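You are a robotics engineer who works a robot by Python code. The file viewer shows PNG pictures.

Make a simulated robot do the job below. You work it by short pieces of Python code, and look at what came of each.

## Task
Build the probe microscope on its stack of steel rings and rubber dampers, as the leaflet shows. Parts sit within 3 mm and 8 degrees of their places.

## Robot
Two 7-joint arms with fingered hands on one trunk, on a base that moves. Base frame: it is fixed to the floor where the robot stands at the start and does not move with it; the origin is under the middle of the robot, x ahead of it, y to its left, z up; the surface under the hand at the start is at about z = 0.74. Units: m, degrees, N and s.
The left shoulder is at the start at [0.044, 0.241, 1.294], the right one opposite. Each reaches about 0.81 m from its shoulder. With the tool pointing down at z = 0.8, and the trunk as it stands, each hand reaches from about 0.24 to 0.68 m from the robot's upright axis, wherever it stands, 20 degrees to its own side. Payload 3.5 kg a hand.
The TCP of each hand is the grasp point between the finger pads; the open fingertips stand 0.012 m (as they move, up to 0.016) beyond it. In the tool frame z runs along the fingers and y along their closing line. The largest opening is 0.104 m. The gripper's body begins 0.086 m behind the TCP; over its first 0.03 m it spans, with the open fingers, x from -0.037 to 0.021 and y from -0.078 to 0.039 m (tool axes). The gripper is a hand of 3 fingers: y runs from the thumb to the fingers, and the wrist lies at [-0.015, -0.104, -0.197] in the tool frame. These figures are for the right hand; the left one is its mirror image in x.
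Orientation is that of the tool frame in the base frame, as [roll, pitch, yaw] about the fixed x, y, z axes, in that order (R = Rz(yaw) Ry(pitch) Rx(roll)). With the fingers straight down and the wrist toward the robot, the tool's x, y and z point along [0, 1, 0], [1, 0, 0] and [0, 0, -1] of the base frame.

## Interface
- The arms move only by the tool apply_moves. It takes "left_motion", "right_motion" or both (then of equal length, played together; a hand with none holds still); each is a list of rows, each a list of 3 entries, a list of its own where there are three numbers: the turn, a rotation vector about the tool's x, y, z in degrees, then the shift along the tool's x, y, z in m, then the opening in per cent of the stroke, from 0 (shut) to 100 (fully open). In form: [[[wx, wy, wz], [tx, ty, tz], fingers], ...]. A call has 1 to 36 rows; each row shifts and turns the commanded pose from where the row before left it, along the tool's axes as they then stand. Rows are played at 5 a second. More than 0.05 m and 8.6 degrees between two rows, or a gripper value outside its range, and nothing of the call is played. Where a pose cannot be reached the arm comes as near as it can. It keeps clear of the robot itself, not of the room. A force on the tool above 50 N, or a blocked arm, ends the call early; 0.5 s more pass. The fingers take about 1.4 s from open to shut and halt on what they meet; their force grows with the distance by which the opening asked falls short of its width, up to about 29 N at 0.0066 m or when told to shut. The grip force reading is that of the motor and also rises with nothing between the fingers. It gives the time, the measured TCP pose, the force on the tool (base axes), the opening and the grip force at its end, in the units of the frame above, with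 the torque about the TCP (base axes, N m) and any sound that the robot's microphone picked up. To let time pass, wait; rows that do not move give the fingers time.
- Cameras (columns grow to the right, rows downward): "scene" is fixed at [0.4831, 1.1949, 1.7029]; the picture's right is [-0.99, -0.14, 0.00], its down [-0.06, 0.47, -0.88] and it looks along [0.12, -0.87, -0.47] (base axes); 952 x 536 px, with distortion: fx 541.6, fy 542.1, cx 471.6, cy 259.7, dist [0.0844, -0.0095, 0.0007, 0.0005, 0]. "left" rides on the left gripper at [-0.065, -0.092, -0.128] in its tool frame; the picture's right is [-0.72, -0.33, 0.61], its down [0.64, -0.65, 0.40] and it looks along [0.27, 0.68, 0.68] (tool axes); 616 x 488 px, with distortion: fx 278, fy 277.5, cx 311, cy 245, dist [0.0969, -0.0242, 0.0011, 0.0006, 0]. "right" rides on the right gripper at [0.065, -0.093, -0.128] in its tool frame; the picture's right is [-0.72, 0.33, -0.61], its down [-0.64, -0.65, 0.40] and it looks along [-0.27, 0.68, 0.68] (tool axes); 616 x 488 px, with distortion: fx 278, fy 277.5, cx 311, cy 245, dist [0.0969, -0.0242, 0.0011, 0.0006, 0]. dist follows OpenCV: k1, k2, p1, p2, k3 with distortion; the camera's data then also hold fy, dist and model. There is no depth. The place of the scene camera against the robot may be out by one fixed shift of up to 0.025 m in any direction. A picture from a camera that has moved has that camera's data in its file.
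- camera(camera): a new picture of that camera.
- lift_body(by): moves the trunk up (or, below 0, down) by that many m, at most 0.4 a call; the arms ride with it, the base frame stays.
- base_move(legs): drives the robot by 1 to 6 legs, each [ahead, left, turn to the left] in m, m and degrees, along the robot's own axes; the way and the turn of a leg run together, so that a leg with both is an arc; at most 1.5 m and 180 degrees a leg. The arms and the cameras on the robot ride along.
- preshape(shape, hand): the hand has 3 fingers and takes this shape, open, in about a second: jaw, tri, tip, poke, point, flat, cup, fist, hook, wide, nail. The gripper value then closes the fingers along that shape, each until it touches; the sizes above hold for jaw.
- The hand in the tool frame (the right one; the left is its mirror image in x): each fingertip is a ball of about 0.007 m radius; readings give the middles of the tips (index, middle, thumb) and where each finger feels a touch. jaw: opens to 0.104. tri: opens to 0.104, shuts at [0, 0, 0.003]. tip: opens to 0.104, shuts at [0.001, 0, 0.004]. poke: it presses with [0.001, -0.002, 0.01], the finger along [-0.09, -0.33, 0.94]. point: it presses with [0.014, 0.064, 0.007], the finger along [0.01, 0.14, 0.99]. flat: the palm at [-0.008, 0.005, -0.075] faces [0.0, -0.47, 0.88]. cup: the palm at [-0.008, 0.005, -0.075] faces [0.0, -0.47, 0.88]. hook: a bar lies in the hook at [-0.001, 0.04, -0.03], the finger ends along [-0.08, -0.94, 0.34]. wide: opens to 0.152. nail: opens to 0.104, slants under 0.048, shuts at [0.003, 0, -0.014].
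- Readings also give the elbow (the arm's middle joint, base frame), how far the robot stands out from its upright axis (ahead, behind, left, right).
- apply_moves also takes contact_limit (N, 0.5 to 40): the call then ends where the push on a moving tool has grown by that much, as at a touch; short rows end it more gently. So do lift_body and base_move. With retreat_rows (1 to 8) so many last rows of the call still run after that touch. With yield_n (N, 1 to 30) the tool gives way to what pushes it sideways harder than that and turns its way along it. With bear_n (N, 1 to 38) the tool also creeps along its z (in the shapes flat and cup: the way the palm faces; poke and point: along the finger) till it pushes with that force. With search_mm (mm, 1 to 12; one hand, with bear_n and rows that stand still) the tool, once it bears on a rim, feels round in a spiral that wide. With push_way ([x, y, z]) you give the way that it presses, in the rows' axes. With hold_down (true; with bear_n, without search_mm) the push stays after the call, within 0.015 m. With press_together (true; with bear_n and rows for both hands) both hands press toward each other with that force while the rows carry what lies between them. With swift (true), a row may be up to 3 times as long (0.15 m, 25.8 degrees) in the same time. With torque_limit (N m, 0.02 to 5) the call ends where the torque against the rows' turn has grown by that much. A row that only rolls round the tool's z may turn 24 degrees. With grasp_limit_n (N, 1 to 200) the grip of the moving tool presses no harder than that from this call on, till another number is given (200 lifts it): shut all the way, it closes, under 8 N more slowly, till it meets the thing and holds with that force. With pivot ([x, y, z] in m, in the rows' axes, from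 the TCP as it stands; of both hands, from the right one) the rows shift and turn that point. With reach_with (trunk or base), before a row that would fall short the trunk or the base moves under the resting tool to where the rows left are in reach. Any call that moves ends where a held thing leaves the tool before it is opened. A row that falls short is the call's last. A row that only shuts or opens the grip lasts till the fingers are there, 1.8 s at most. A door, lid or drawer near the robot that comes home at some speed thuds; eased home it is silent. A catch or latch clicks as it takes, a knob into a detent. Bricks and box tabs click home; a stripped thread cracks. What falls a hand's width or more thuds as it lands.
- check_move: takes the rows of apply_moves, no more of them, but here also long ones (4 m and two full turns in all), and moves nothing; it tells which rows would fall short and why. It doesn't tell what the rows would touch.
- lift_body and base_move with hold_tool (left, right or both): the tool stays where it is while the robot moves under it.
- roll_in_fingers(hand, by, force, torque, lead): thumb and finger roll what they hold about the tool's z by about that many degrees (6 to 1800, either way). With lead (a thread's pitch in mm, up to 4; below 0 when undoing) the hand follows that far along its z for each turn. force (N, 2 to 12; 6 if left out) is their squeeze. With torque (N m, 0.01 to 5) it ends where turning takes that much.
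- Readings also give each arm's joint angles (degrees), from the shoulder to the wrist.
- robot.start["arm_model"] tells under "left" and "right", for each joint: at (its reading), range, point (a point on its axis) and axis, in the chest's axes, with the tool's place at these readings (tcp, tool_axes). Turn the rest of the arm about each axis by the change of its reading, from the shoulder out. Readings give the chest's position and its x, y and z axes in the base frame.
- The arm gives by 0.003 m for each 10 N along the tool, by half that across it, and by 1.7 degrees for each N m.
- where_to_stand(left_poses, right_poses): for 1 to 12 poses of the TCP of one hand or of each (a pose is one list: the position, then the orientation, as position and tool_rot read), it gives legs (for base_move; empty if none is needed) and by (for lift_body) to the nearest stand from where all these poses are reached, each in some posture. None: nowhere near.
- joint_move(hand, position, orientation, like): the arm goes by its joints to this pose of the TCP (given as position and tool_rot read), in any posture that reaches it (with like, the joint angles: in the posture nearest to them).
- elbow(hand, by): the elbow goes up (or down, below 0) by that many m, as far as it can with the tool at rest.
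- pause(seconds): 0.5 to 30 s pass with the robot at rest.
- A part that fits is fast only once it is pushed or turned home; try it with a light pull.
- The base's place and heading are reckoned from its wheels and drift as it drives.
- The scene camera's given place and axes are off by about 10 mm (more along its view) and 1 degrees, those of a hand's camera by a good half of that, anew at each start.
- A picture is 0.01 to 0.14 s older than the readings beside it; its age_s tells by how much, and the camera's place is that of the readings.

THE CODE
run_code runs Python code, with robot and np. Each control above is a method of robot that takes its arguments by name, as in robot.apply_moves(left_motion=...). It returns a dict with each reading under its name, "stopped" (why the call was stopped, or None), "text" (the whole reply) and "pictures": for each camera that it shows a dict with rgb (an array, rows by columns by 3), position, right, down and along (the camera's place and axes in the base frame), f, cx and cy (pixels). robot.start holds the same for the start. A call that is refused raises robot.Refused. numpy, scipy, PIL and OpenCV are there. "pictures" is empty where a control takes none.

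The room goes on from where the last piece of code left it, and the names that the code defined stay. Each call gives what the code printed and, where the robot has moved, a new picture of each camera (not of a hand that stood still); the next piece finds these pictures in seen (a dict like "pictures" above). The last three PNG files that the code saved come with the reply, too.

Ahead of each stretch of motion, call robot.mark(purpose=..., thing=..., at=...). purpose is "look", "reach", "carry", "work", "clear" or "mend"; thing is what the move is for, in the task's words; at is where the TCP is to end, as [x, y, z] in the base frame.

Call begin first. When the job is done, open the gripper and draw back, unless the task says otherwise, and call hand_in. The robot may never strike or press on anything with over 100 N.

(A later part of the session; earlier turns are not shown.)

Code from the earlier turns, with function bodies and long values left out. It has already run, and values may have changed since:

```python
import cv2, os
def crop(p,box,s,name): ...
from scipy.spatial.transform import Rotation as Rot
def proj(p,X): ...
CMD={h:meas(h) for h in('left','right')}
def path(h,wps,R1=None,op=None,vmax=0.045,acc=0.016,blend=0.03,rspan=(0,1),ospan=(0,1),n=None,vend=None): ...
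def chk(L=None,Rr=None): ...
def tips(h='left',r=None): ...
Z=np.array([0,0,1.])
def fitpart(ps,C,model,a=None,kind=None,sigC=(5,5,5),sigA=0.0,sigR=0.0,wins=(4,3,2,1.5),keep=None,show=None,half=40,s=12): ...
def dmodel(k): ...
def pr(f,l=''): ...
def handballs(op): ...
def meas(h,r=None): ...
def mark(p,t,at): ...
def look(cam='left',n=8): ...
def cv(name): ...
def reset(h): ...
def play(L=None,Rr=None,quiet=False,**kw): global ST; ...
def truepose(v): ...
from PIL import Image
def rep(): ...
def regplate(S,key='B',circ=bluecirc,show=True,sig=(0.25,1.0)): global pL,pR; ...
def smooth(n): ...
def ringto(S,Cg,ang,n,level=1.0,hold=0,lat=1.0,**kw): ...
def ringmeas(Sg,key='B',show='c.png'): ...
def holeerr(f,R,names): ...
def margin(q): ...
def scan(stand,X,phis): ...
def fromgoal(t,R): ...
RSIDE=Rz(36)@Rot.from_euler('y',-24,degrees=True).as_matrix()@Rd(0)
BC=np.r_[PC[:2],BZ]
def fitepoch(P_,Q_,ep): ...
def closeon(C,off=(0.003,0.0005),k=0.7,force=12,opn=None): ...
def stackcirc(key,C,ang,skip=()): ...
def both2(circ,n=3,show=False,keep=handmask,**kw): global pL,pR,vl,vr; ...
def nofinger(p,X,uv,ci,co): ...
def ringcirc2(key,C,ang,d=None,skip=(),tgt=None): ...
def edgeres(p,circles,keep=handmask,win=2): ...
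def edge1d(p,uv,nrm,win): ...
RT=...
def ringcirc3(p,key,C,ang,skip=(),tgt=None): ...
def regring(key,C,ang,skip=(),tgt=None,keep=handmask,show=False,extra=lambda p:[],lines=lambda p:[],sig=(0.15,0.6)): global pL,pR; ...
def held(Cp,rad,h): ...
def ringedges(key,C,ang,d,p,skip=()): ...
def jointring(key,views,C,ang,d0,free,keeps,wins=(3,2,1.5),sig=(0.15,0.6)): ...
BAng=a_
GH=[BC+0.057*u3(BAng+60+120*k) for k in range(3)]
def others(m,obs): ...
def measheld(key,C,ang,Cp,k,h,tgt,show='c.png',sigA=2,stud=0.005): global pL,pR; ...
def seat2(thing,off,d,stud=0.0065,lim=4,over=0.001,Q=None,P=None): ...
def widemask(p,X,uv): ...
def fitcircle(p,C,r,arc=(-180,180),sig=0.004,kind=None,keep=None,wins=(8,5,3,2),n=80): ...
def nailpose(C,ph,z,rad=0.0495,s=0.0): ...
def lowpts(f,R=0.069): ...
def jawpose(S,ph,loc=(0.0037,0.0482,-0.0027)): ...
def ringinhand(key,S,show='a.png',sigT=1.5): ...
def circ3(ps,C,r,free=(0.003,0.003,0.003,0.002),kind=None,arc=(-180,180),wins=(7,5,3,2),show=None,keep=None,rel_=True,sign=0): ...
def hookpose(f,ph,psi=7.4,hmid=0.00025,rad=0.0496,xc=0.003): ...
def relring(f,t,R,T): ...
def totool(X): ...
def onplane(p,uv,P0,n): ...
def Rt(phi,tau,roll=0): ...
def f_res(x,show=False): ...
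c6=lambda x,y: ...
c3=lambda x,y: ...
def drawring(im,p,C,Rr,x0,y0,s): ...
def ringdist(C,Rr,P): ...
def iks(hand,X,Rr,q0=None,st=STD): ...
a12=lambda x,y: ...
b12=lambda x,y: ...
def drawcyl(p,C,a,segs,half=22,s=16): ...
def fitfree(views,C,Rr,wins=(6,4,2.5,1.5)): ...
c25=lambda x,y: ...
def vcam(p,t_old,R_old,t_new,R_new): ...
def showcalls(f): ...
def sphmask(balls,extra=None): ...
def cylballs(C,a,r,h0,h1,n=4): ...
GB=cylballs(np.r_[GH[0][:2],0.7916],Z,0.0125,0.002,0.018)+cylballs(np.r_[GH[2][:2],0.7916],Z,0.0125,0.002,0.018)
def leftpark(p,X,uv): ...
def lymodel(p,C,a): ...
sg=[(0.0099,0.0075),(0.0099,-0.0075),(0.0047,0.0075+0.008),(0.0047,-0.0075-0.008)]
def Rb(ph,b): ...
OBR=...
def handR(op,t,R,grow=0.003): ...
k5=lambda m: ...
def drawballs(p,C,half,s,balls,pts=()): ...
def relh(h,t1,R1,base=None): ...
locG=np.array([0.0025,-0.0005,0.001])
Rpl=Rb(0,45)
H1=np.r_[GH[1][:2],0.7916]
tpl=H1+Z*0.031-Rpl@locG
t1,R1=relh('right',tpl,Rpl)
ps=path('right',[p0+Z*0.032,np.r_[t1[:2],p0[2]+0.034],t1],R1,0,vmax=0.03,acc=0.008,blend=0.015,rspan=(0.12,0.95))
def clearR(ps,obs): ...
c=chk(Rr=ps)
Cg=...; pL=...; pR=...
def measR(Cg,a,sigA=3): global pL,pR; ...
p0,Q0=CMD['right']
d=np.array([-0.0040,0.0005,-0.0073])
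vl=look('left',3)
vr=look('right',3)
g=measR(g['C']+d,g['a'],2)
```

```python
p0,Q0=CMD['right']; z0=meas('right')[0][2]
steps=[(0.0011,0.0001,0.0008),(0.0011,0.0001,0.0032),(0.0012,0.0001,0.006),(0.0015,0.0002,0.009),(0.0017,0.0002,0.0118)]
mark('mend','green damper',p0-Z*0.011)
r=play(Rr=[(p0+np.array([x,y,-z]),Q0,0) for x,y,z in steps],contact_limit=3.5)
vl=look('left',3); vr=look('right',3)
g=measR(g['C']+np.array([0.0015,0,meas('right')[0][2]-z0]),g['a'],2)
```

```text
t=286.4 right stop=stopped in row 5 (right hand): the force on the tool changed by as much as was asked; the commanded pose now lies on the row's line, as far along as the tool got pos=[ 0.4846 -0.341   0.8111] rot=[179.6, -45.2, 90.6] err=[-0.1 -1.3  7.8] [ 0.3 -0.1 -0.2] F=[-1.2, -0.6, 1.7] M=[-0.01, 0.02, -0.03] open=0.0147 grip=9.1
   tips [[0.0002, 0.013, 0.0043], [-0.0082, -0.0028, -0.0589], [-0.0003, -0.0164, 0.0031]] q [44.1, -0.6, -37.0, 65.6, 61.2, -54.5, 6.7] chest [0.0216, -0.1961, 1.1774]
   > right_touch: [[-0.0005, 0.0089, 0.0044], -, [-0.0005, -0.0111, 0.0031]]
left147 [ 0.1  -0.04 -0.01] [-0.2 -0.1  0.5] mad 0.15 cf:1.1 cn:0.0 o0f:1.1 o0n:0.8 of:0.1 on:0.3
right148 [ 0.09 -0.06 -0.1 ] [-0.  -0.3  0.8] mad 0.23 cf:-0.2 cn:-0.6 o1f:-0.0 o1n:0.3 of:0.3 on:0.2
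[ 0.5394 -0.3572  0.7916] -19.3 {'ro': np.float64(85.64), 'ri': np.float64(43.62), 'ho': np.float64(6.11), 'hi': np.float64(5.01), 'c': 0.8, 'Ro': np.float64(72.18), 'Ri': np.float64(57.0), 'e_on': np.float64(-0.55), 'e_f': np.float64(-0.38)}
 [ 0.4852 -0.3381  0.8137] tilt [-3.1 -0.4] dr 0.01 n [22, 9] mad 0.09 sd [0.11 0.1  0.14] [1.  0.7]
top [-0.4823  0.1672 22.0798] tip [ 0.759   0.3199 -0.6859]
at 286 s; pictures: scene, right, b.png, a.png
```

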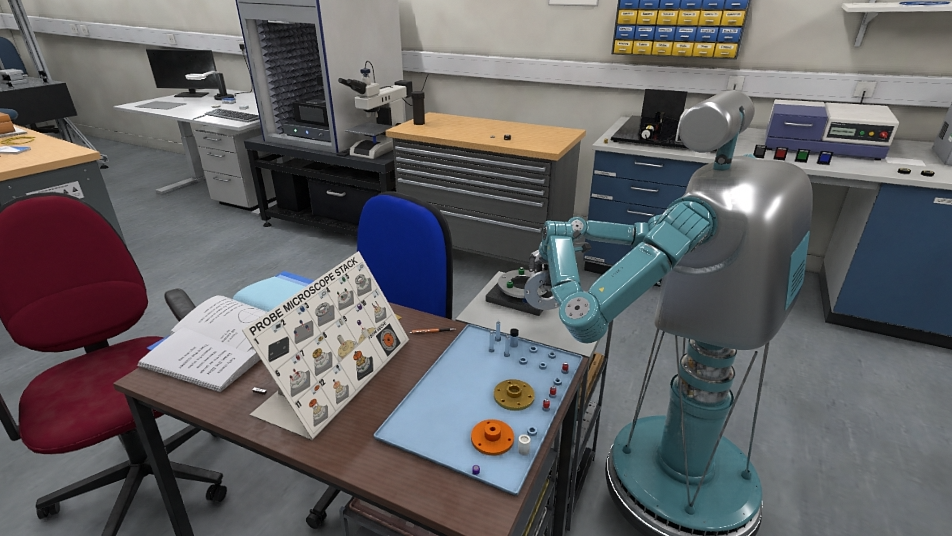

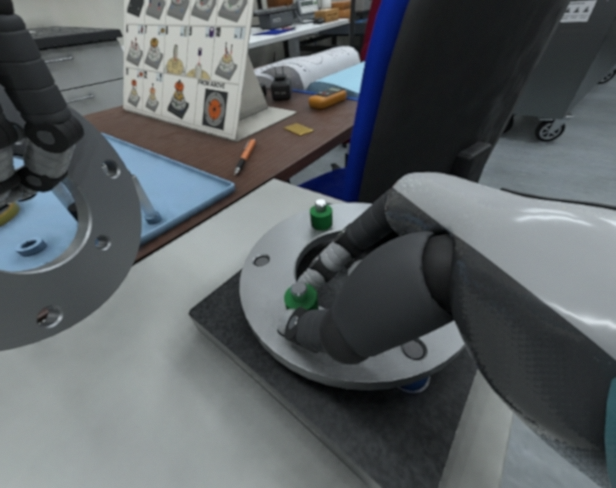

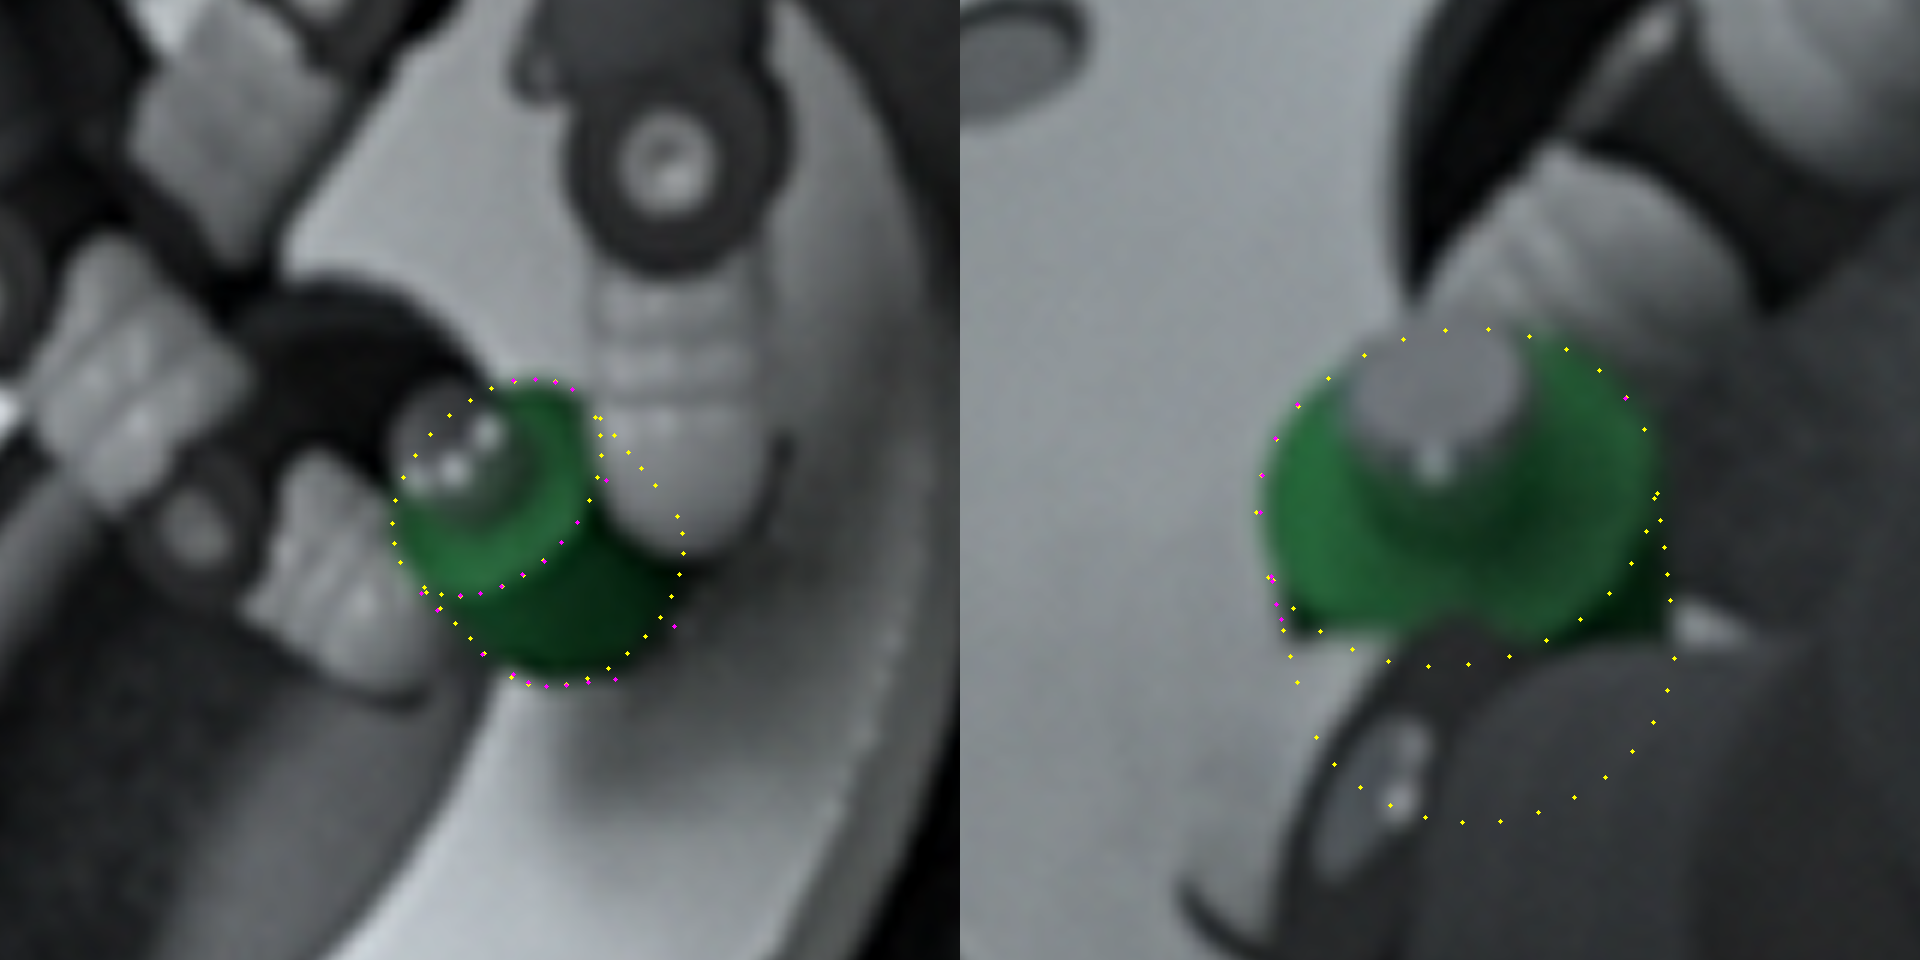

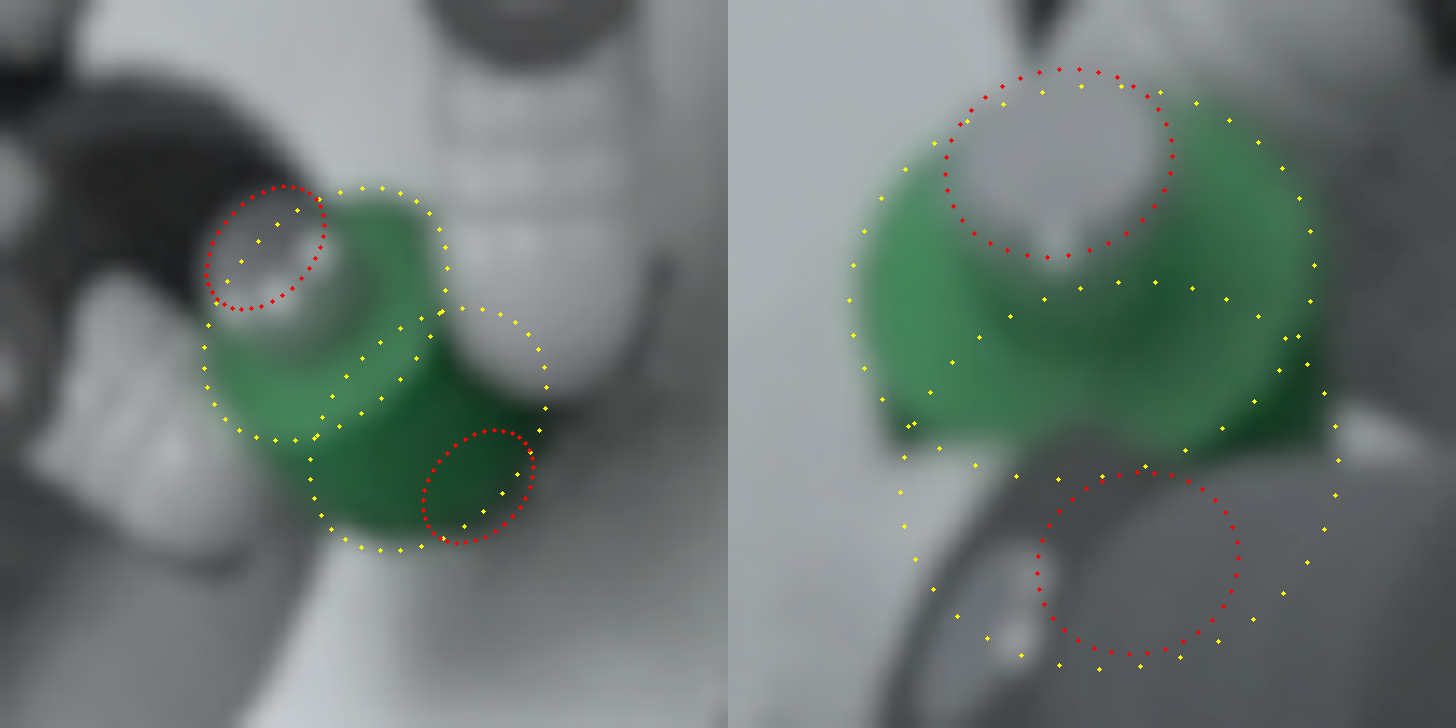

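```python
reset('right'); p0,Q0=CMD['right']; z0=meas('right')[0][2]
steps=[(-0.0008,-0.0003,-0.0002),(-0.0008,-0.0003,0.002),(-0.0005,-0.0003,0.005),(-0.0001,-0.0002,0.0082)]
r=play(Rr=[(p0+np.array([x,y,-z]),Q0,0) for x,y,z in steps],contact_limit=4)
vl=look('left',3); vr=look('right',3)
g=measR(g['C']+np.array([0,0,meas('right')[0][2]-z0]),g['a'],2)
```

```text
t=288.0 right stop=stopped in row 4 (right hand): the force on the tool changed by as much as was asked; the commanded pose now lies on the row's line, as far along as the tool got pos=[ 0.4852 -0.3396  0.8047] rot=[179.6, -45.2, 90.6] err=[0.7 1.6 1.8] [0. 0. 0.] F=[-1.0, 0.5, 1.7] M=[0.0, 0.04, 0.02] open=0.0147 grip=9.3
   tips [[0.0002, 0.013, 0.0043], [-0.0082, -0.0028, -0.0589], [-0.0003, -0.0164, 0.0031]] q [44.0, -0.8, -36.9, 64.5, 61.5, -53.9, 5.6] chest [0.0217, -0.1961, 1.1774]
   > right_touch: [[0.0, 0.0092, 0.0039], -, [-0.0004, -0.0109, 0.0042]]
left149 [ 0.07 -0.05  0.  ] [-0.1 -0.1  0.4] mad 0.17 cf:1.1 cn:0.1 o0f:1.2 o0n:0.8 o2n:0.5 of:0.2 on:0.2
right150 [ 0.16 -0.17 -0.14] [ 0.3 -0.2  1.2] mad 0.19 cf:-0.1 cn:-0.2 o1f:0.2 o1n:0.2 of:0.3 on:0.1
[ 0.5394 -0.3572  0.7916] -19.3 {'ro': np.float64(85.64), 'ri': np.float64(43.62), 'ho': np.float64(6.11), 'hi': np.float64(5.01), 'c': 0.8, 'Ro': np.float64(72.18), 'Ri': np.float64(57.0), 'e_on': np.float64(-0.55), 'e_f': np.float64(-0.38)}
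 [ 0.4849 -0.3381  0.8076] tilt [-1.8 -0.5] dr 0.05 n [25, 9] mad 0.12 sd [0.12 0.11 0.13] [0.9 0.7]
top [-0.7865  0.19   16.0292] tip [-0.0834  0.3866 -6.7591]
at 288 s; pictures: scene, right, b.png, a.png
```

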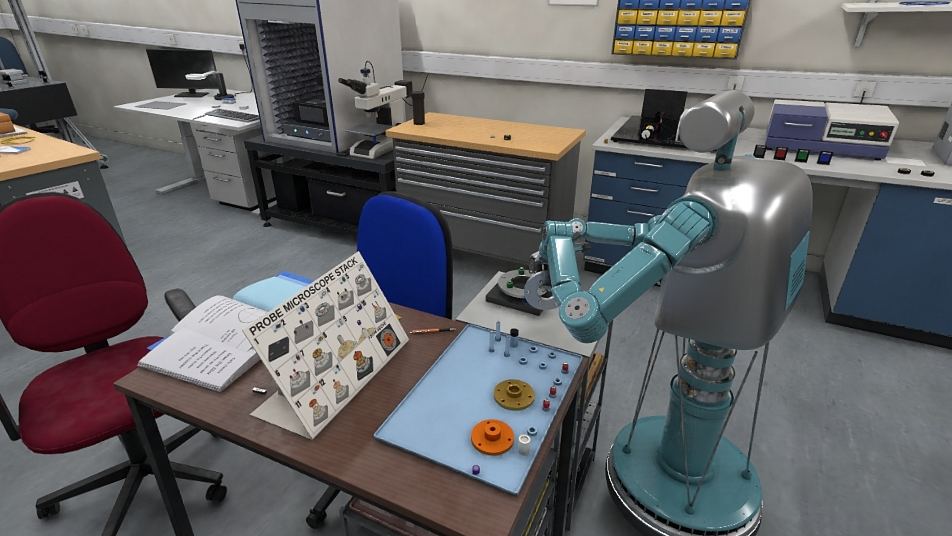

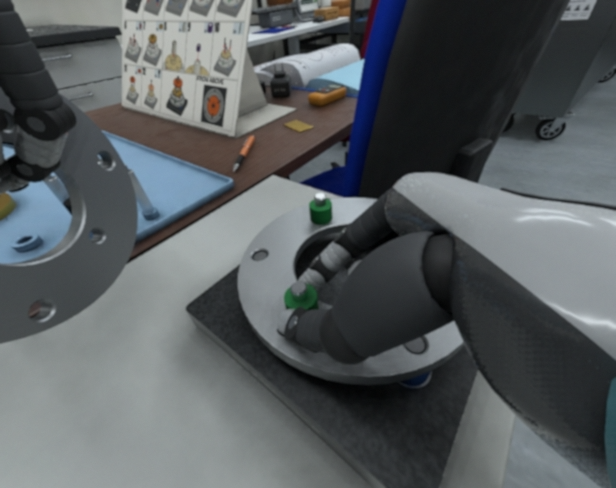

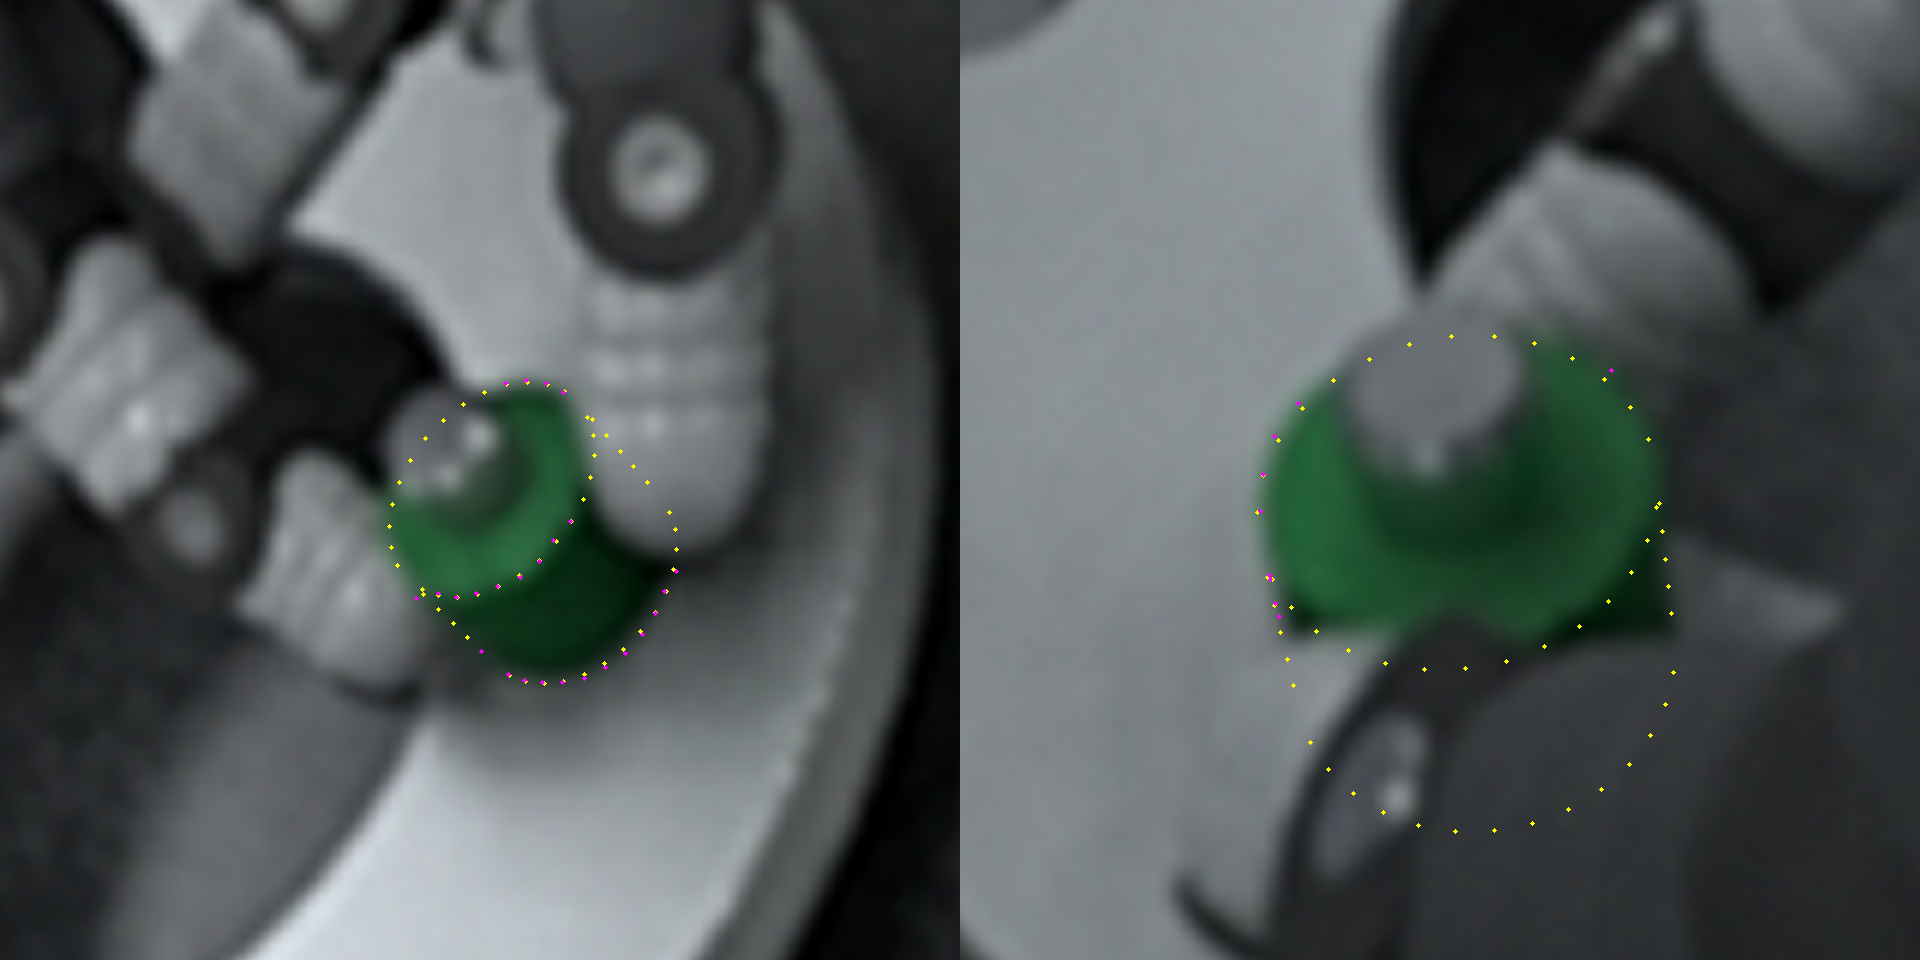

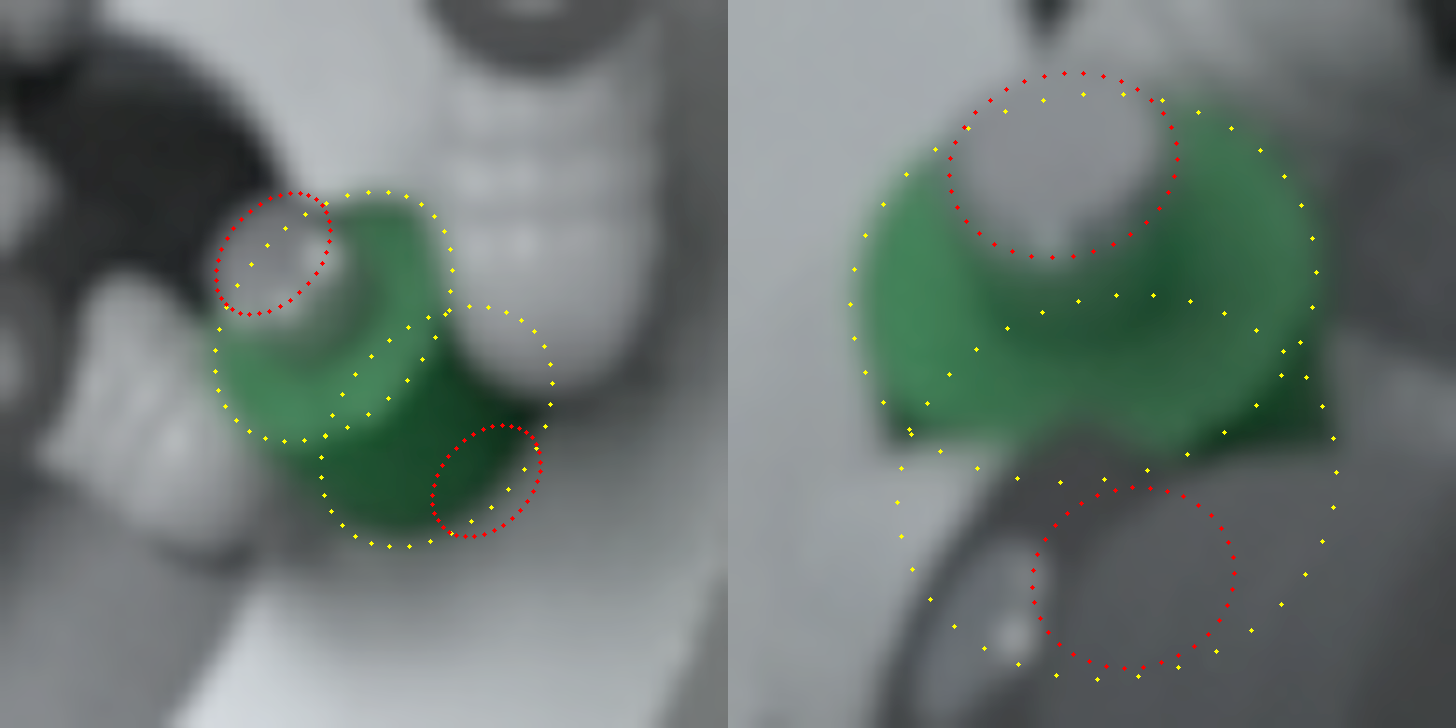

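```python
reset('right'); p0,Q0=CMD['right']
tS=np.array([0.4766,-0.5281,0.8996]); RS_=np.array([[-0.5889,0.7397,0.3256],[0.8082,0.5373,0.2412],[0.0035,0.4051,-0.9142]]); RS_=Rot.from_matrix(RS_).as_matrix()
print(RSIDE if len(str(RSIDE))<400 else '')
mark('clear','green damper',tS)
r=play(Rr=[(p0+Z*0.0003,Q0,34)])
w1=p0-Q0[:,2]*0.045+Z*0.008
ps=path('right',[w1,tS],RS_,22,vmax=0.04,acc=0.012,blend=0.03,rspan=(0.2,1),ospan=(0.4,1))
OBR['G1']=(*GH[1][:2],0.0105,0.815)
print(len(ps),clearR(ps,OBR))
c=chk(Rr=ps)
if 'every row is in reach' in c['text']:
    r=play(Rr=ps)
    vl=look('left',3); vr=look('right',3)
    GB=sum([cylballs(np.r_[GH[k][:2],0.7916],Z,0.0125,0.002,0.018) for k in range(3)],[])
    jointring('B',[vl,vr],BC,BAng,RT['B'],{},[sphmask(GB,leftpark),sphmask(GB)])
    pL=cv(vl); pR=cv(vr)
    for k in range(3):
        g=fitpart([pL,pR] if k else [pR],np.r_[GH[k][:2],0.8068],dmodel('g'),kind='g',sigC=(2,2,1),sigA=3,sigR=0.1); print(k,(g['C']-np.r_[GH[k][:2],0.7916])*1000,g['tilt'])
    crop(pR,(40,120,280,320),4,'b.png')
```

```text
[[-0.5878  0.7391  0.3291]
 [ 0.809   0.537   0.2391]
 [ 0.      0.4067 -0.9135]]
t=289.5 right stop=None pos=[ 0.4854 -0.3394  0.8043] rot=[179.6, -45.2, 90.6] err=[ 0.2  0.2 -0.7] [0. 0. 0.] F=[-0.1, 0.3, 0.0] M=[0.03, 0.02, -0.01] open=0.0359 grip=0.0
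   tips [[0.0003, 0.0245, 0.0039], [-0.0072, -0.0042, -0.0479], [0.0002, -0.0274, 0.0026]] q [43.9, -0.8, -36.9, 64.5, 61.6, -53.9, 5.4] chest [0.0218, -0.1961, 1.1774]
   > right_touch: [-, -, [-0.0045, -0.0304, 0.0111]]
12 {'ST': 6.9, 'G0': 52.0, 'G2': 30.0, 'plate': 33.9, 'cart': 53.5, 'L': 62.6, 'G1': 6.4}
every row is in reach
right fingertips at the last pose, as now bent (base frame): [[0.491, -0.509, 0.907], [0.458, -0.544, 0.943], [0.453, -0.538, 0.887]]
t=292.4 right stop=None pos=[ 0.4759 -0.5291  0.9014] rot=[156.2, -0.1, 126.8] err=[-0.7 -1.   1.8] [-0.1  0.   0.1] F=[0.5, -0.3, 0.0] M=[0.01, -0.02, 0.01] open=0.0231 grip=0.1
   tips [[-0.0001, 0.018, 0.0039], [-0.009, -0.0039, -0.0469], [-0.0004, -0.0199, 0.0034]] q [53.6, 17.5, -30.6, 73.3, 77.6, -62.3, -48.6] chest [0.0218, -0.1961, 1.1774]
left151 [ 0.08 -0.06  0.01] [-0.1 -0.2  0.5] mad 0.2 cf:0.6 cn:0.0 o0f:1.2 o0n:1.0 o2f:0.8 o2n:0.2 of:0.1 on:0.3
right152 [ 0.19 -0.25  0.  ] [ 0.1 -0.5  0.7] mad 0.17 cf:-0.8 cn:0.1 o0f:0.4 o0n:-0.0 o1f:-0.1 o1n:-0.1 o2f:0.0 o2n:0.1 of:0.1 on:0.1
[ 0.5394 -0.3572  0.7916] -19.3 {'ro': np.float64(85.64), 'ri': np.float64(43.62), 'ho': np.float64(6.11), 'hi': np.float64(5.01), 'c': 0.8, 'Ro': np.float64(72.18), 'Ri': np.float64(57.0), 'e_on': np.float64(-0.55), 'e_f': np.float64(-0.38)}
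0 [-0.5217  0.5491 15.5536] [-0.2 -0.9]
1 [-0.0792 -0.0606 15.8205] [ 0.2 -0.5]
2 [ 0.2061  0.3344 15.4353] [ 1.  -0.9]
at 292 s; pictures: scene, right, b.png
```

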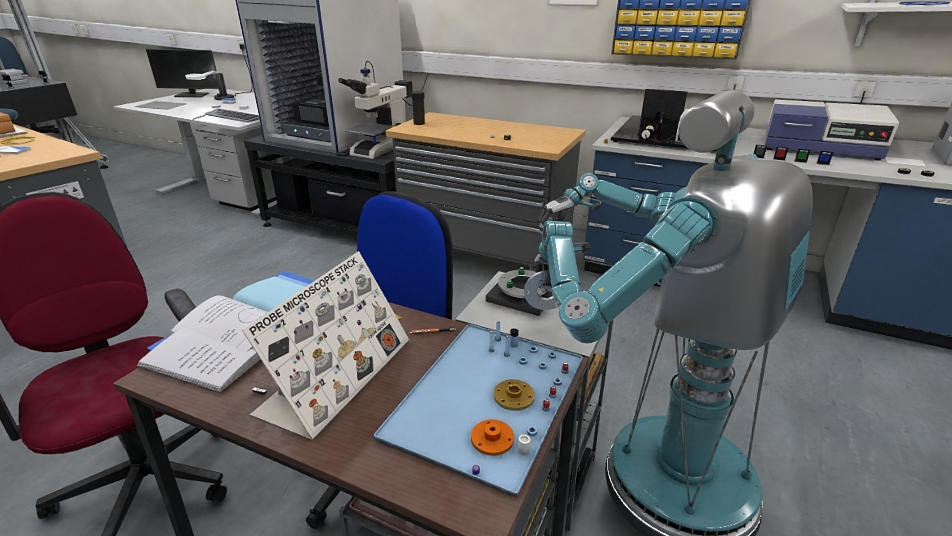

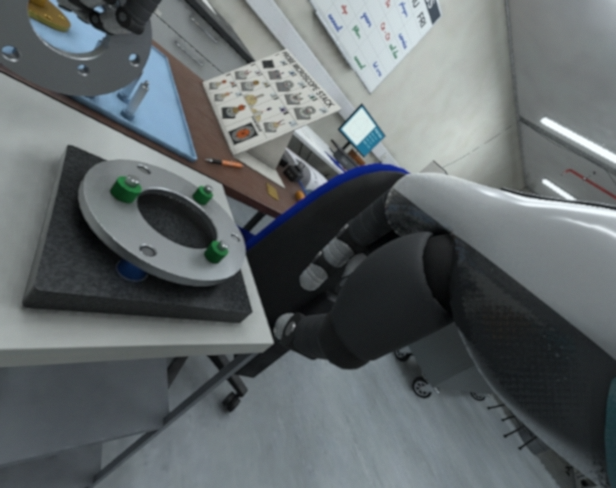

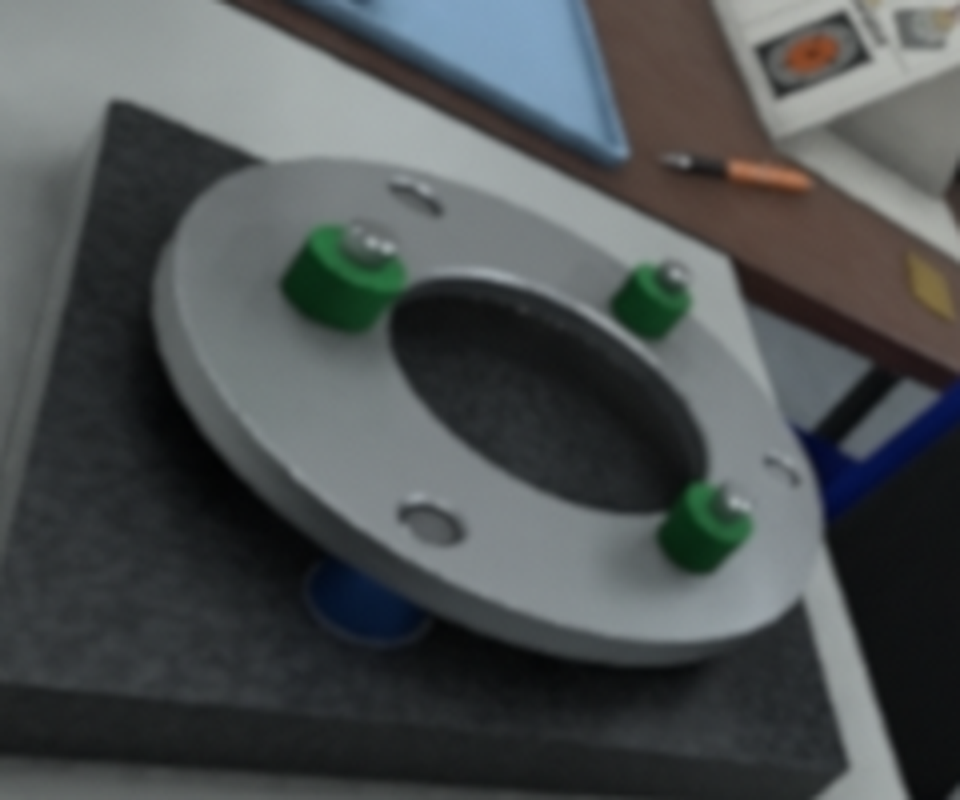

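```python
def gridcrop(p,box,s,gam=0.6):
    x0,y0,x1,y1=box
    im=cv2.resize(np.ascontiguousarray(p['rgb'][y0:y1,x0:x1]).astype(np.uint8),None,fx=s,fy=s,interpolation=cv2.INTER_CUBIC)
    im=np.clip(255*(im/255.)**gam,0,255).astype(np.uint8)
    return im
def toolgrid(name,box,s,x,tp=None):
    p=cv(name); t,R=tp if tp is not None else truepose(name)
    im=gridcrop(p,box,s)
    for y in np.arange(-0.05,0.061,0.01):
        for z in np.arange(-0.06,0.021,0.01):
            q=np.ravel(proj(p,t+R@np.array([x,y,z]))); c=(int((q[0]-box[0]+.5)*s),int((q[1]-box[1]+.5)*s))
            cv2.circle(im,c,2,(255,0,0) if (abs(y)<1e-6 or abs(z)<1e-6) else (255,255,0),-1)
    return im
def rectify(name,x,tp=None,s=8,yr=(-0.055,0.06),zr=(-0.075,0.02)):
    p=cv(name); t,R=tp if tp is not None else truepose(name)
    ys=np.arange(yr[0],yr[1],0.001/s); zs=np.arange(zr[0],zr[1],0.001/s)
    Y,Zz=np.meshgrid(ys,zs); P=t+np.c_[np.full(Y.size,x),Y.ravel(),Zz.ravel()]@R.T
    uv=proj(p,P).astype(np.float32)
    im=cv2.remap(p['rgb'].astype(np.uint8),uv[:,0].reshape(Y.shape),uv[:,1].reshape(Y.shape),cv2.INTER_CUBIC)
    im=np.clip(255*(im/255.)**0.55,0,255).astype(np.uint8)
    for y in np.arange(-0.05,0.061,0.01):
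        for z in np.arange(-0.07,0.021,0.01):
            cv2.circle(im,(int((y-yr[0])*1000*s),int((z-zr[0])*1000*s)),2,(255,0,0) if (abs(y)<1e-6 or abs(z)<1e-6) else (255,255,0),-1)
    return im
Image.fromarray(np.hstack([rectify('left124',-0.013,s=6),rectify('left127',-0.013,s=6)])).save('a.png')
tpR=truepose('right144')
Image.fromarray(np.hstack([rectify('left143',0.007,tpR,s=6),rectify('left143',0.0,tpR,s=6)])).save('b.png')
tpL=truepose('left143')
Image.fromarray(np.hstack([rectify('left143',-0.013,s=6),rectify('right144',-0.013,tpL,s=6)])).save('c.png')
print(tpL[1].T@(np.array(cv('right144')['position'])-tpL[0]), tpR[1].T@(np.array(cv('left143')['position'])-tpR[0]))
```

```text
[-0.1448  0.1407 -0.1093] [ 0.2622 -0.1115  0.0016]
at 292 s; pictures: a.png, b.png, c.png
```

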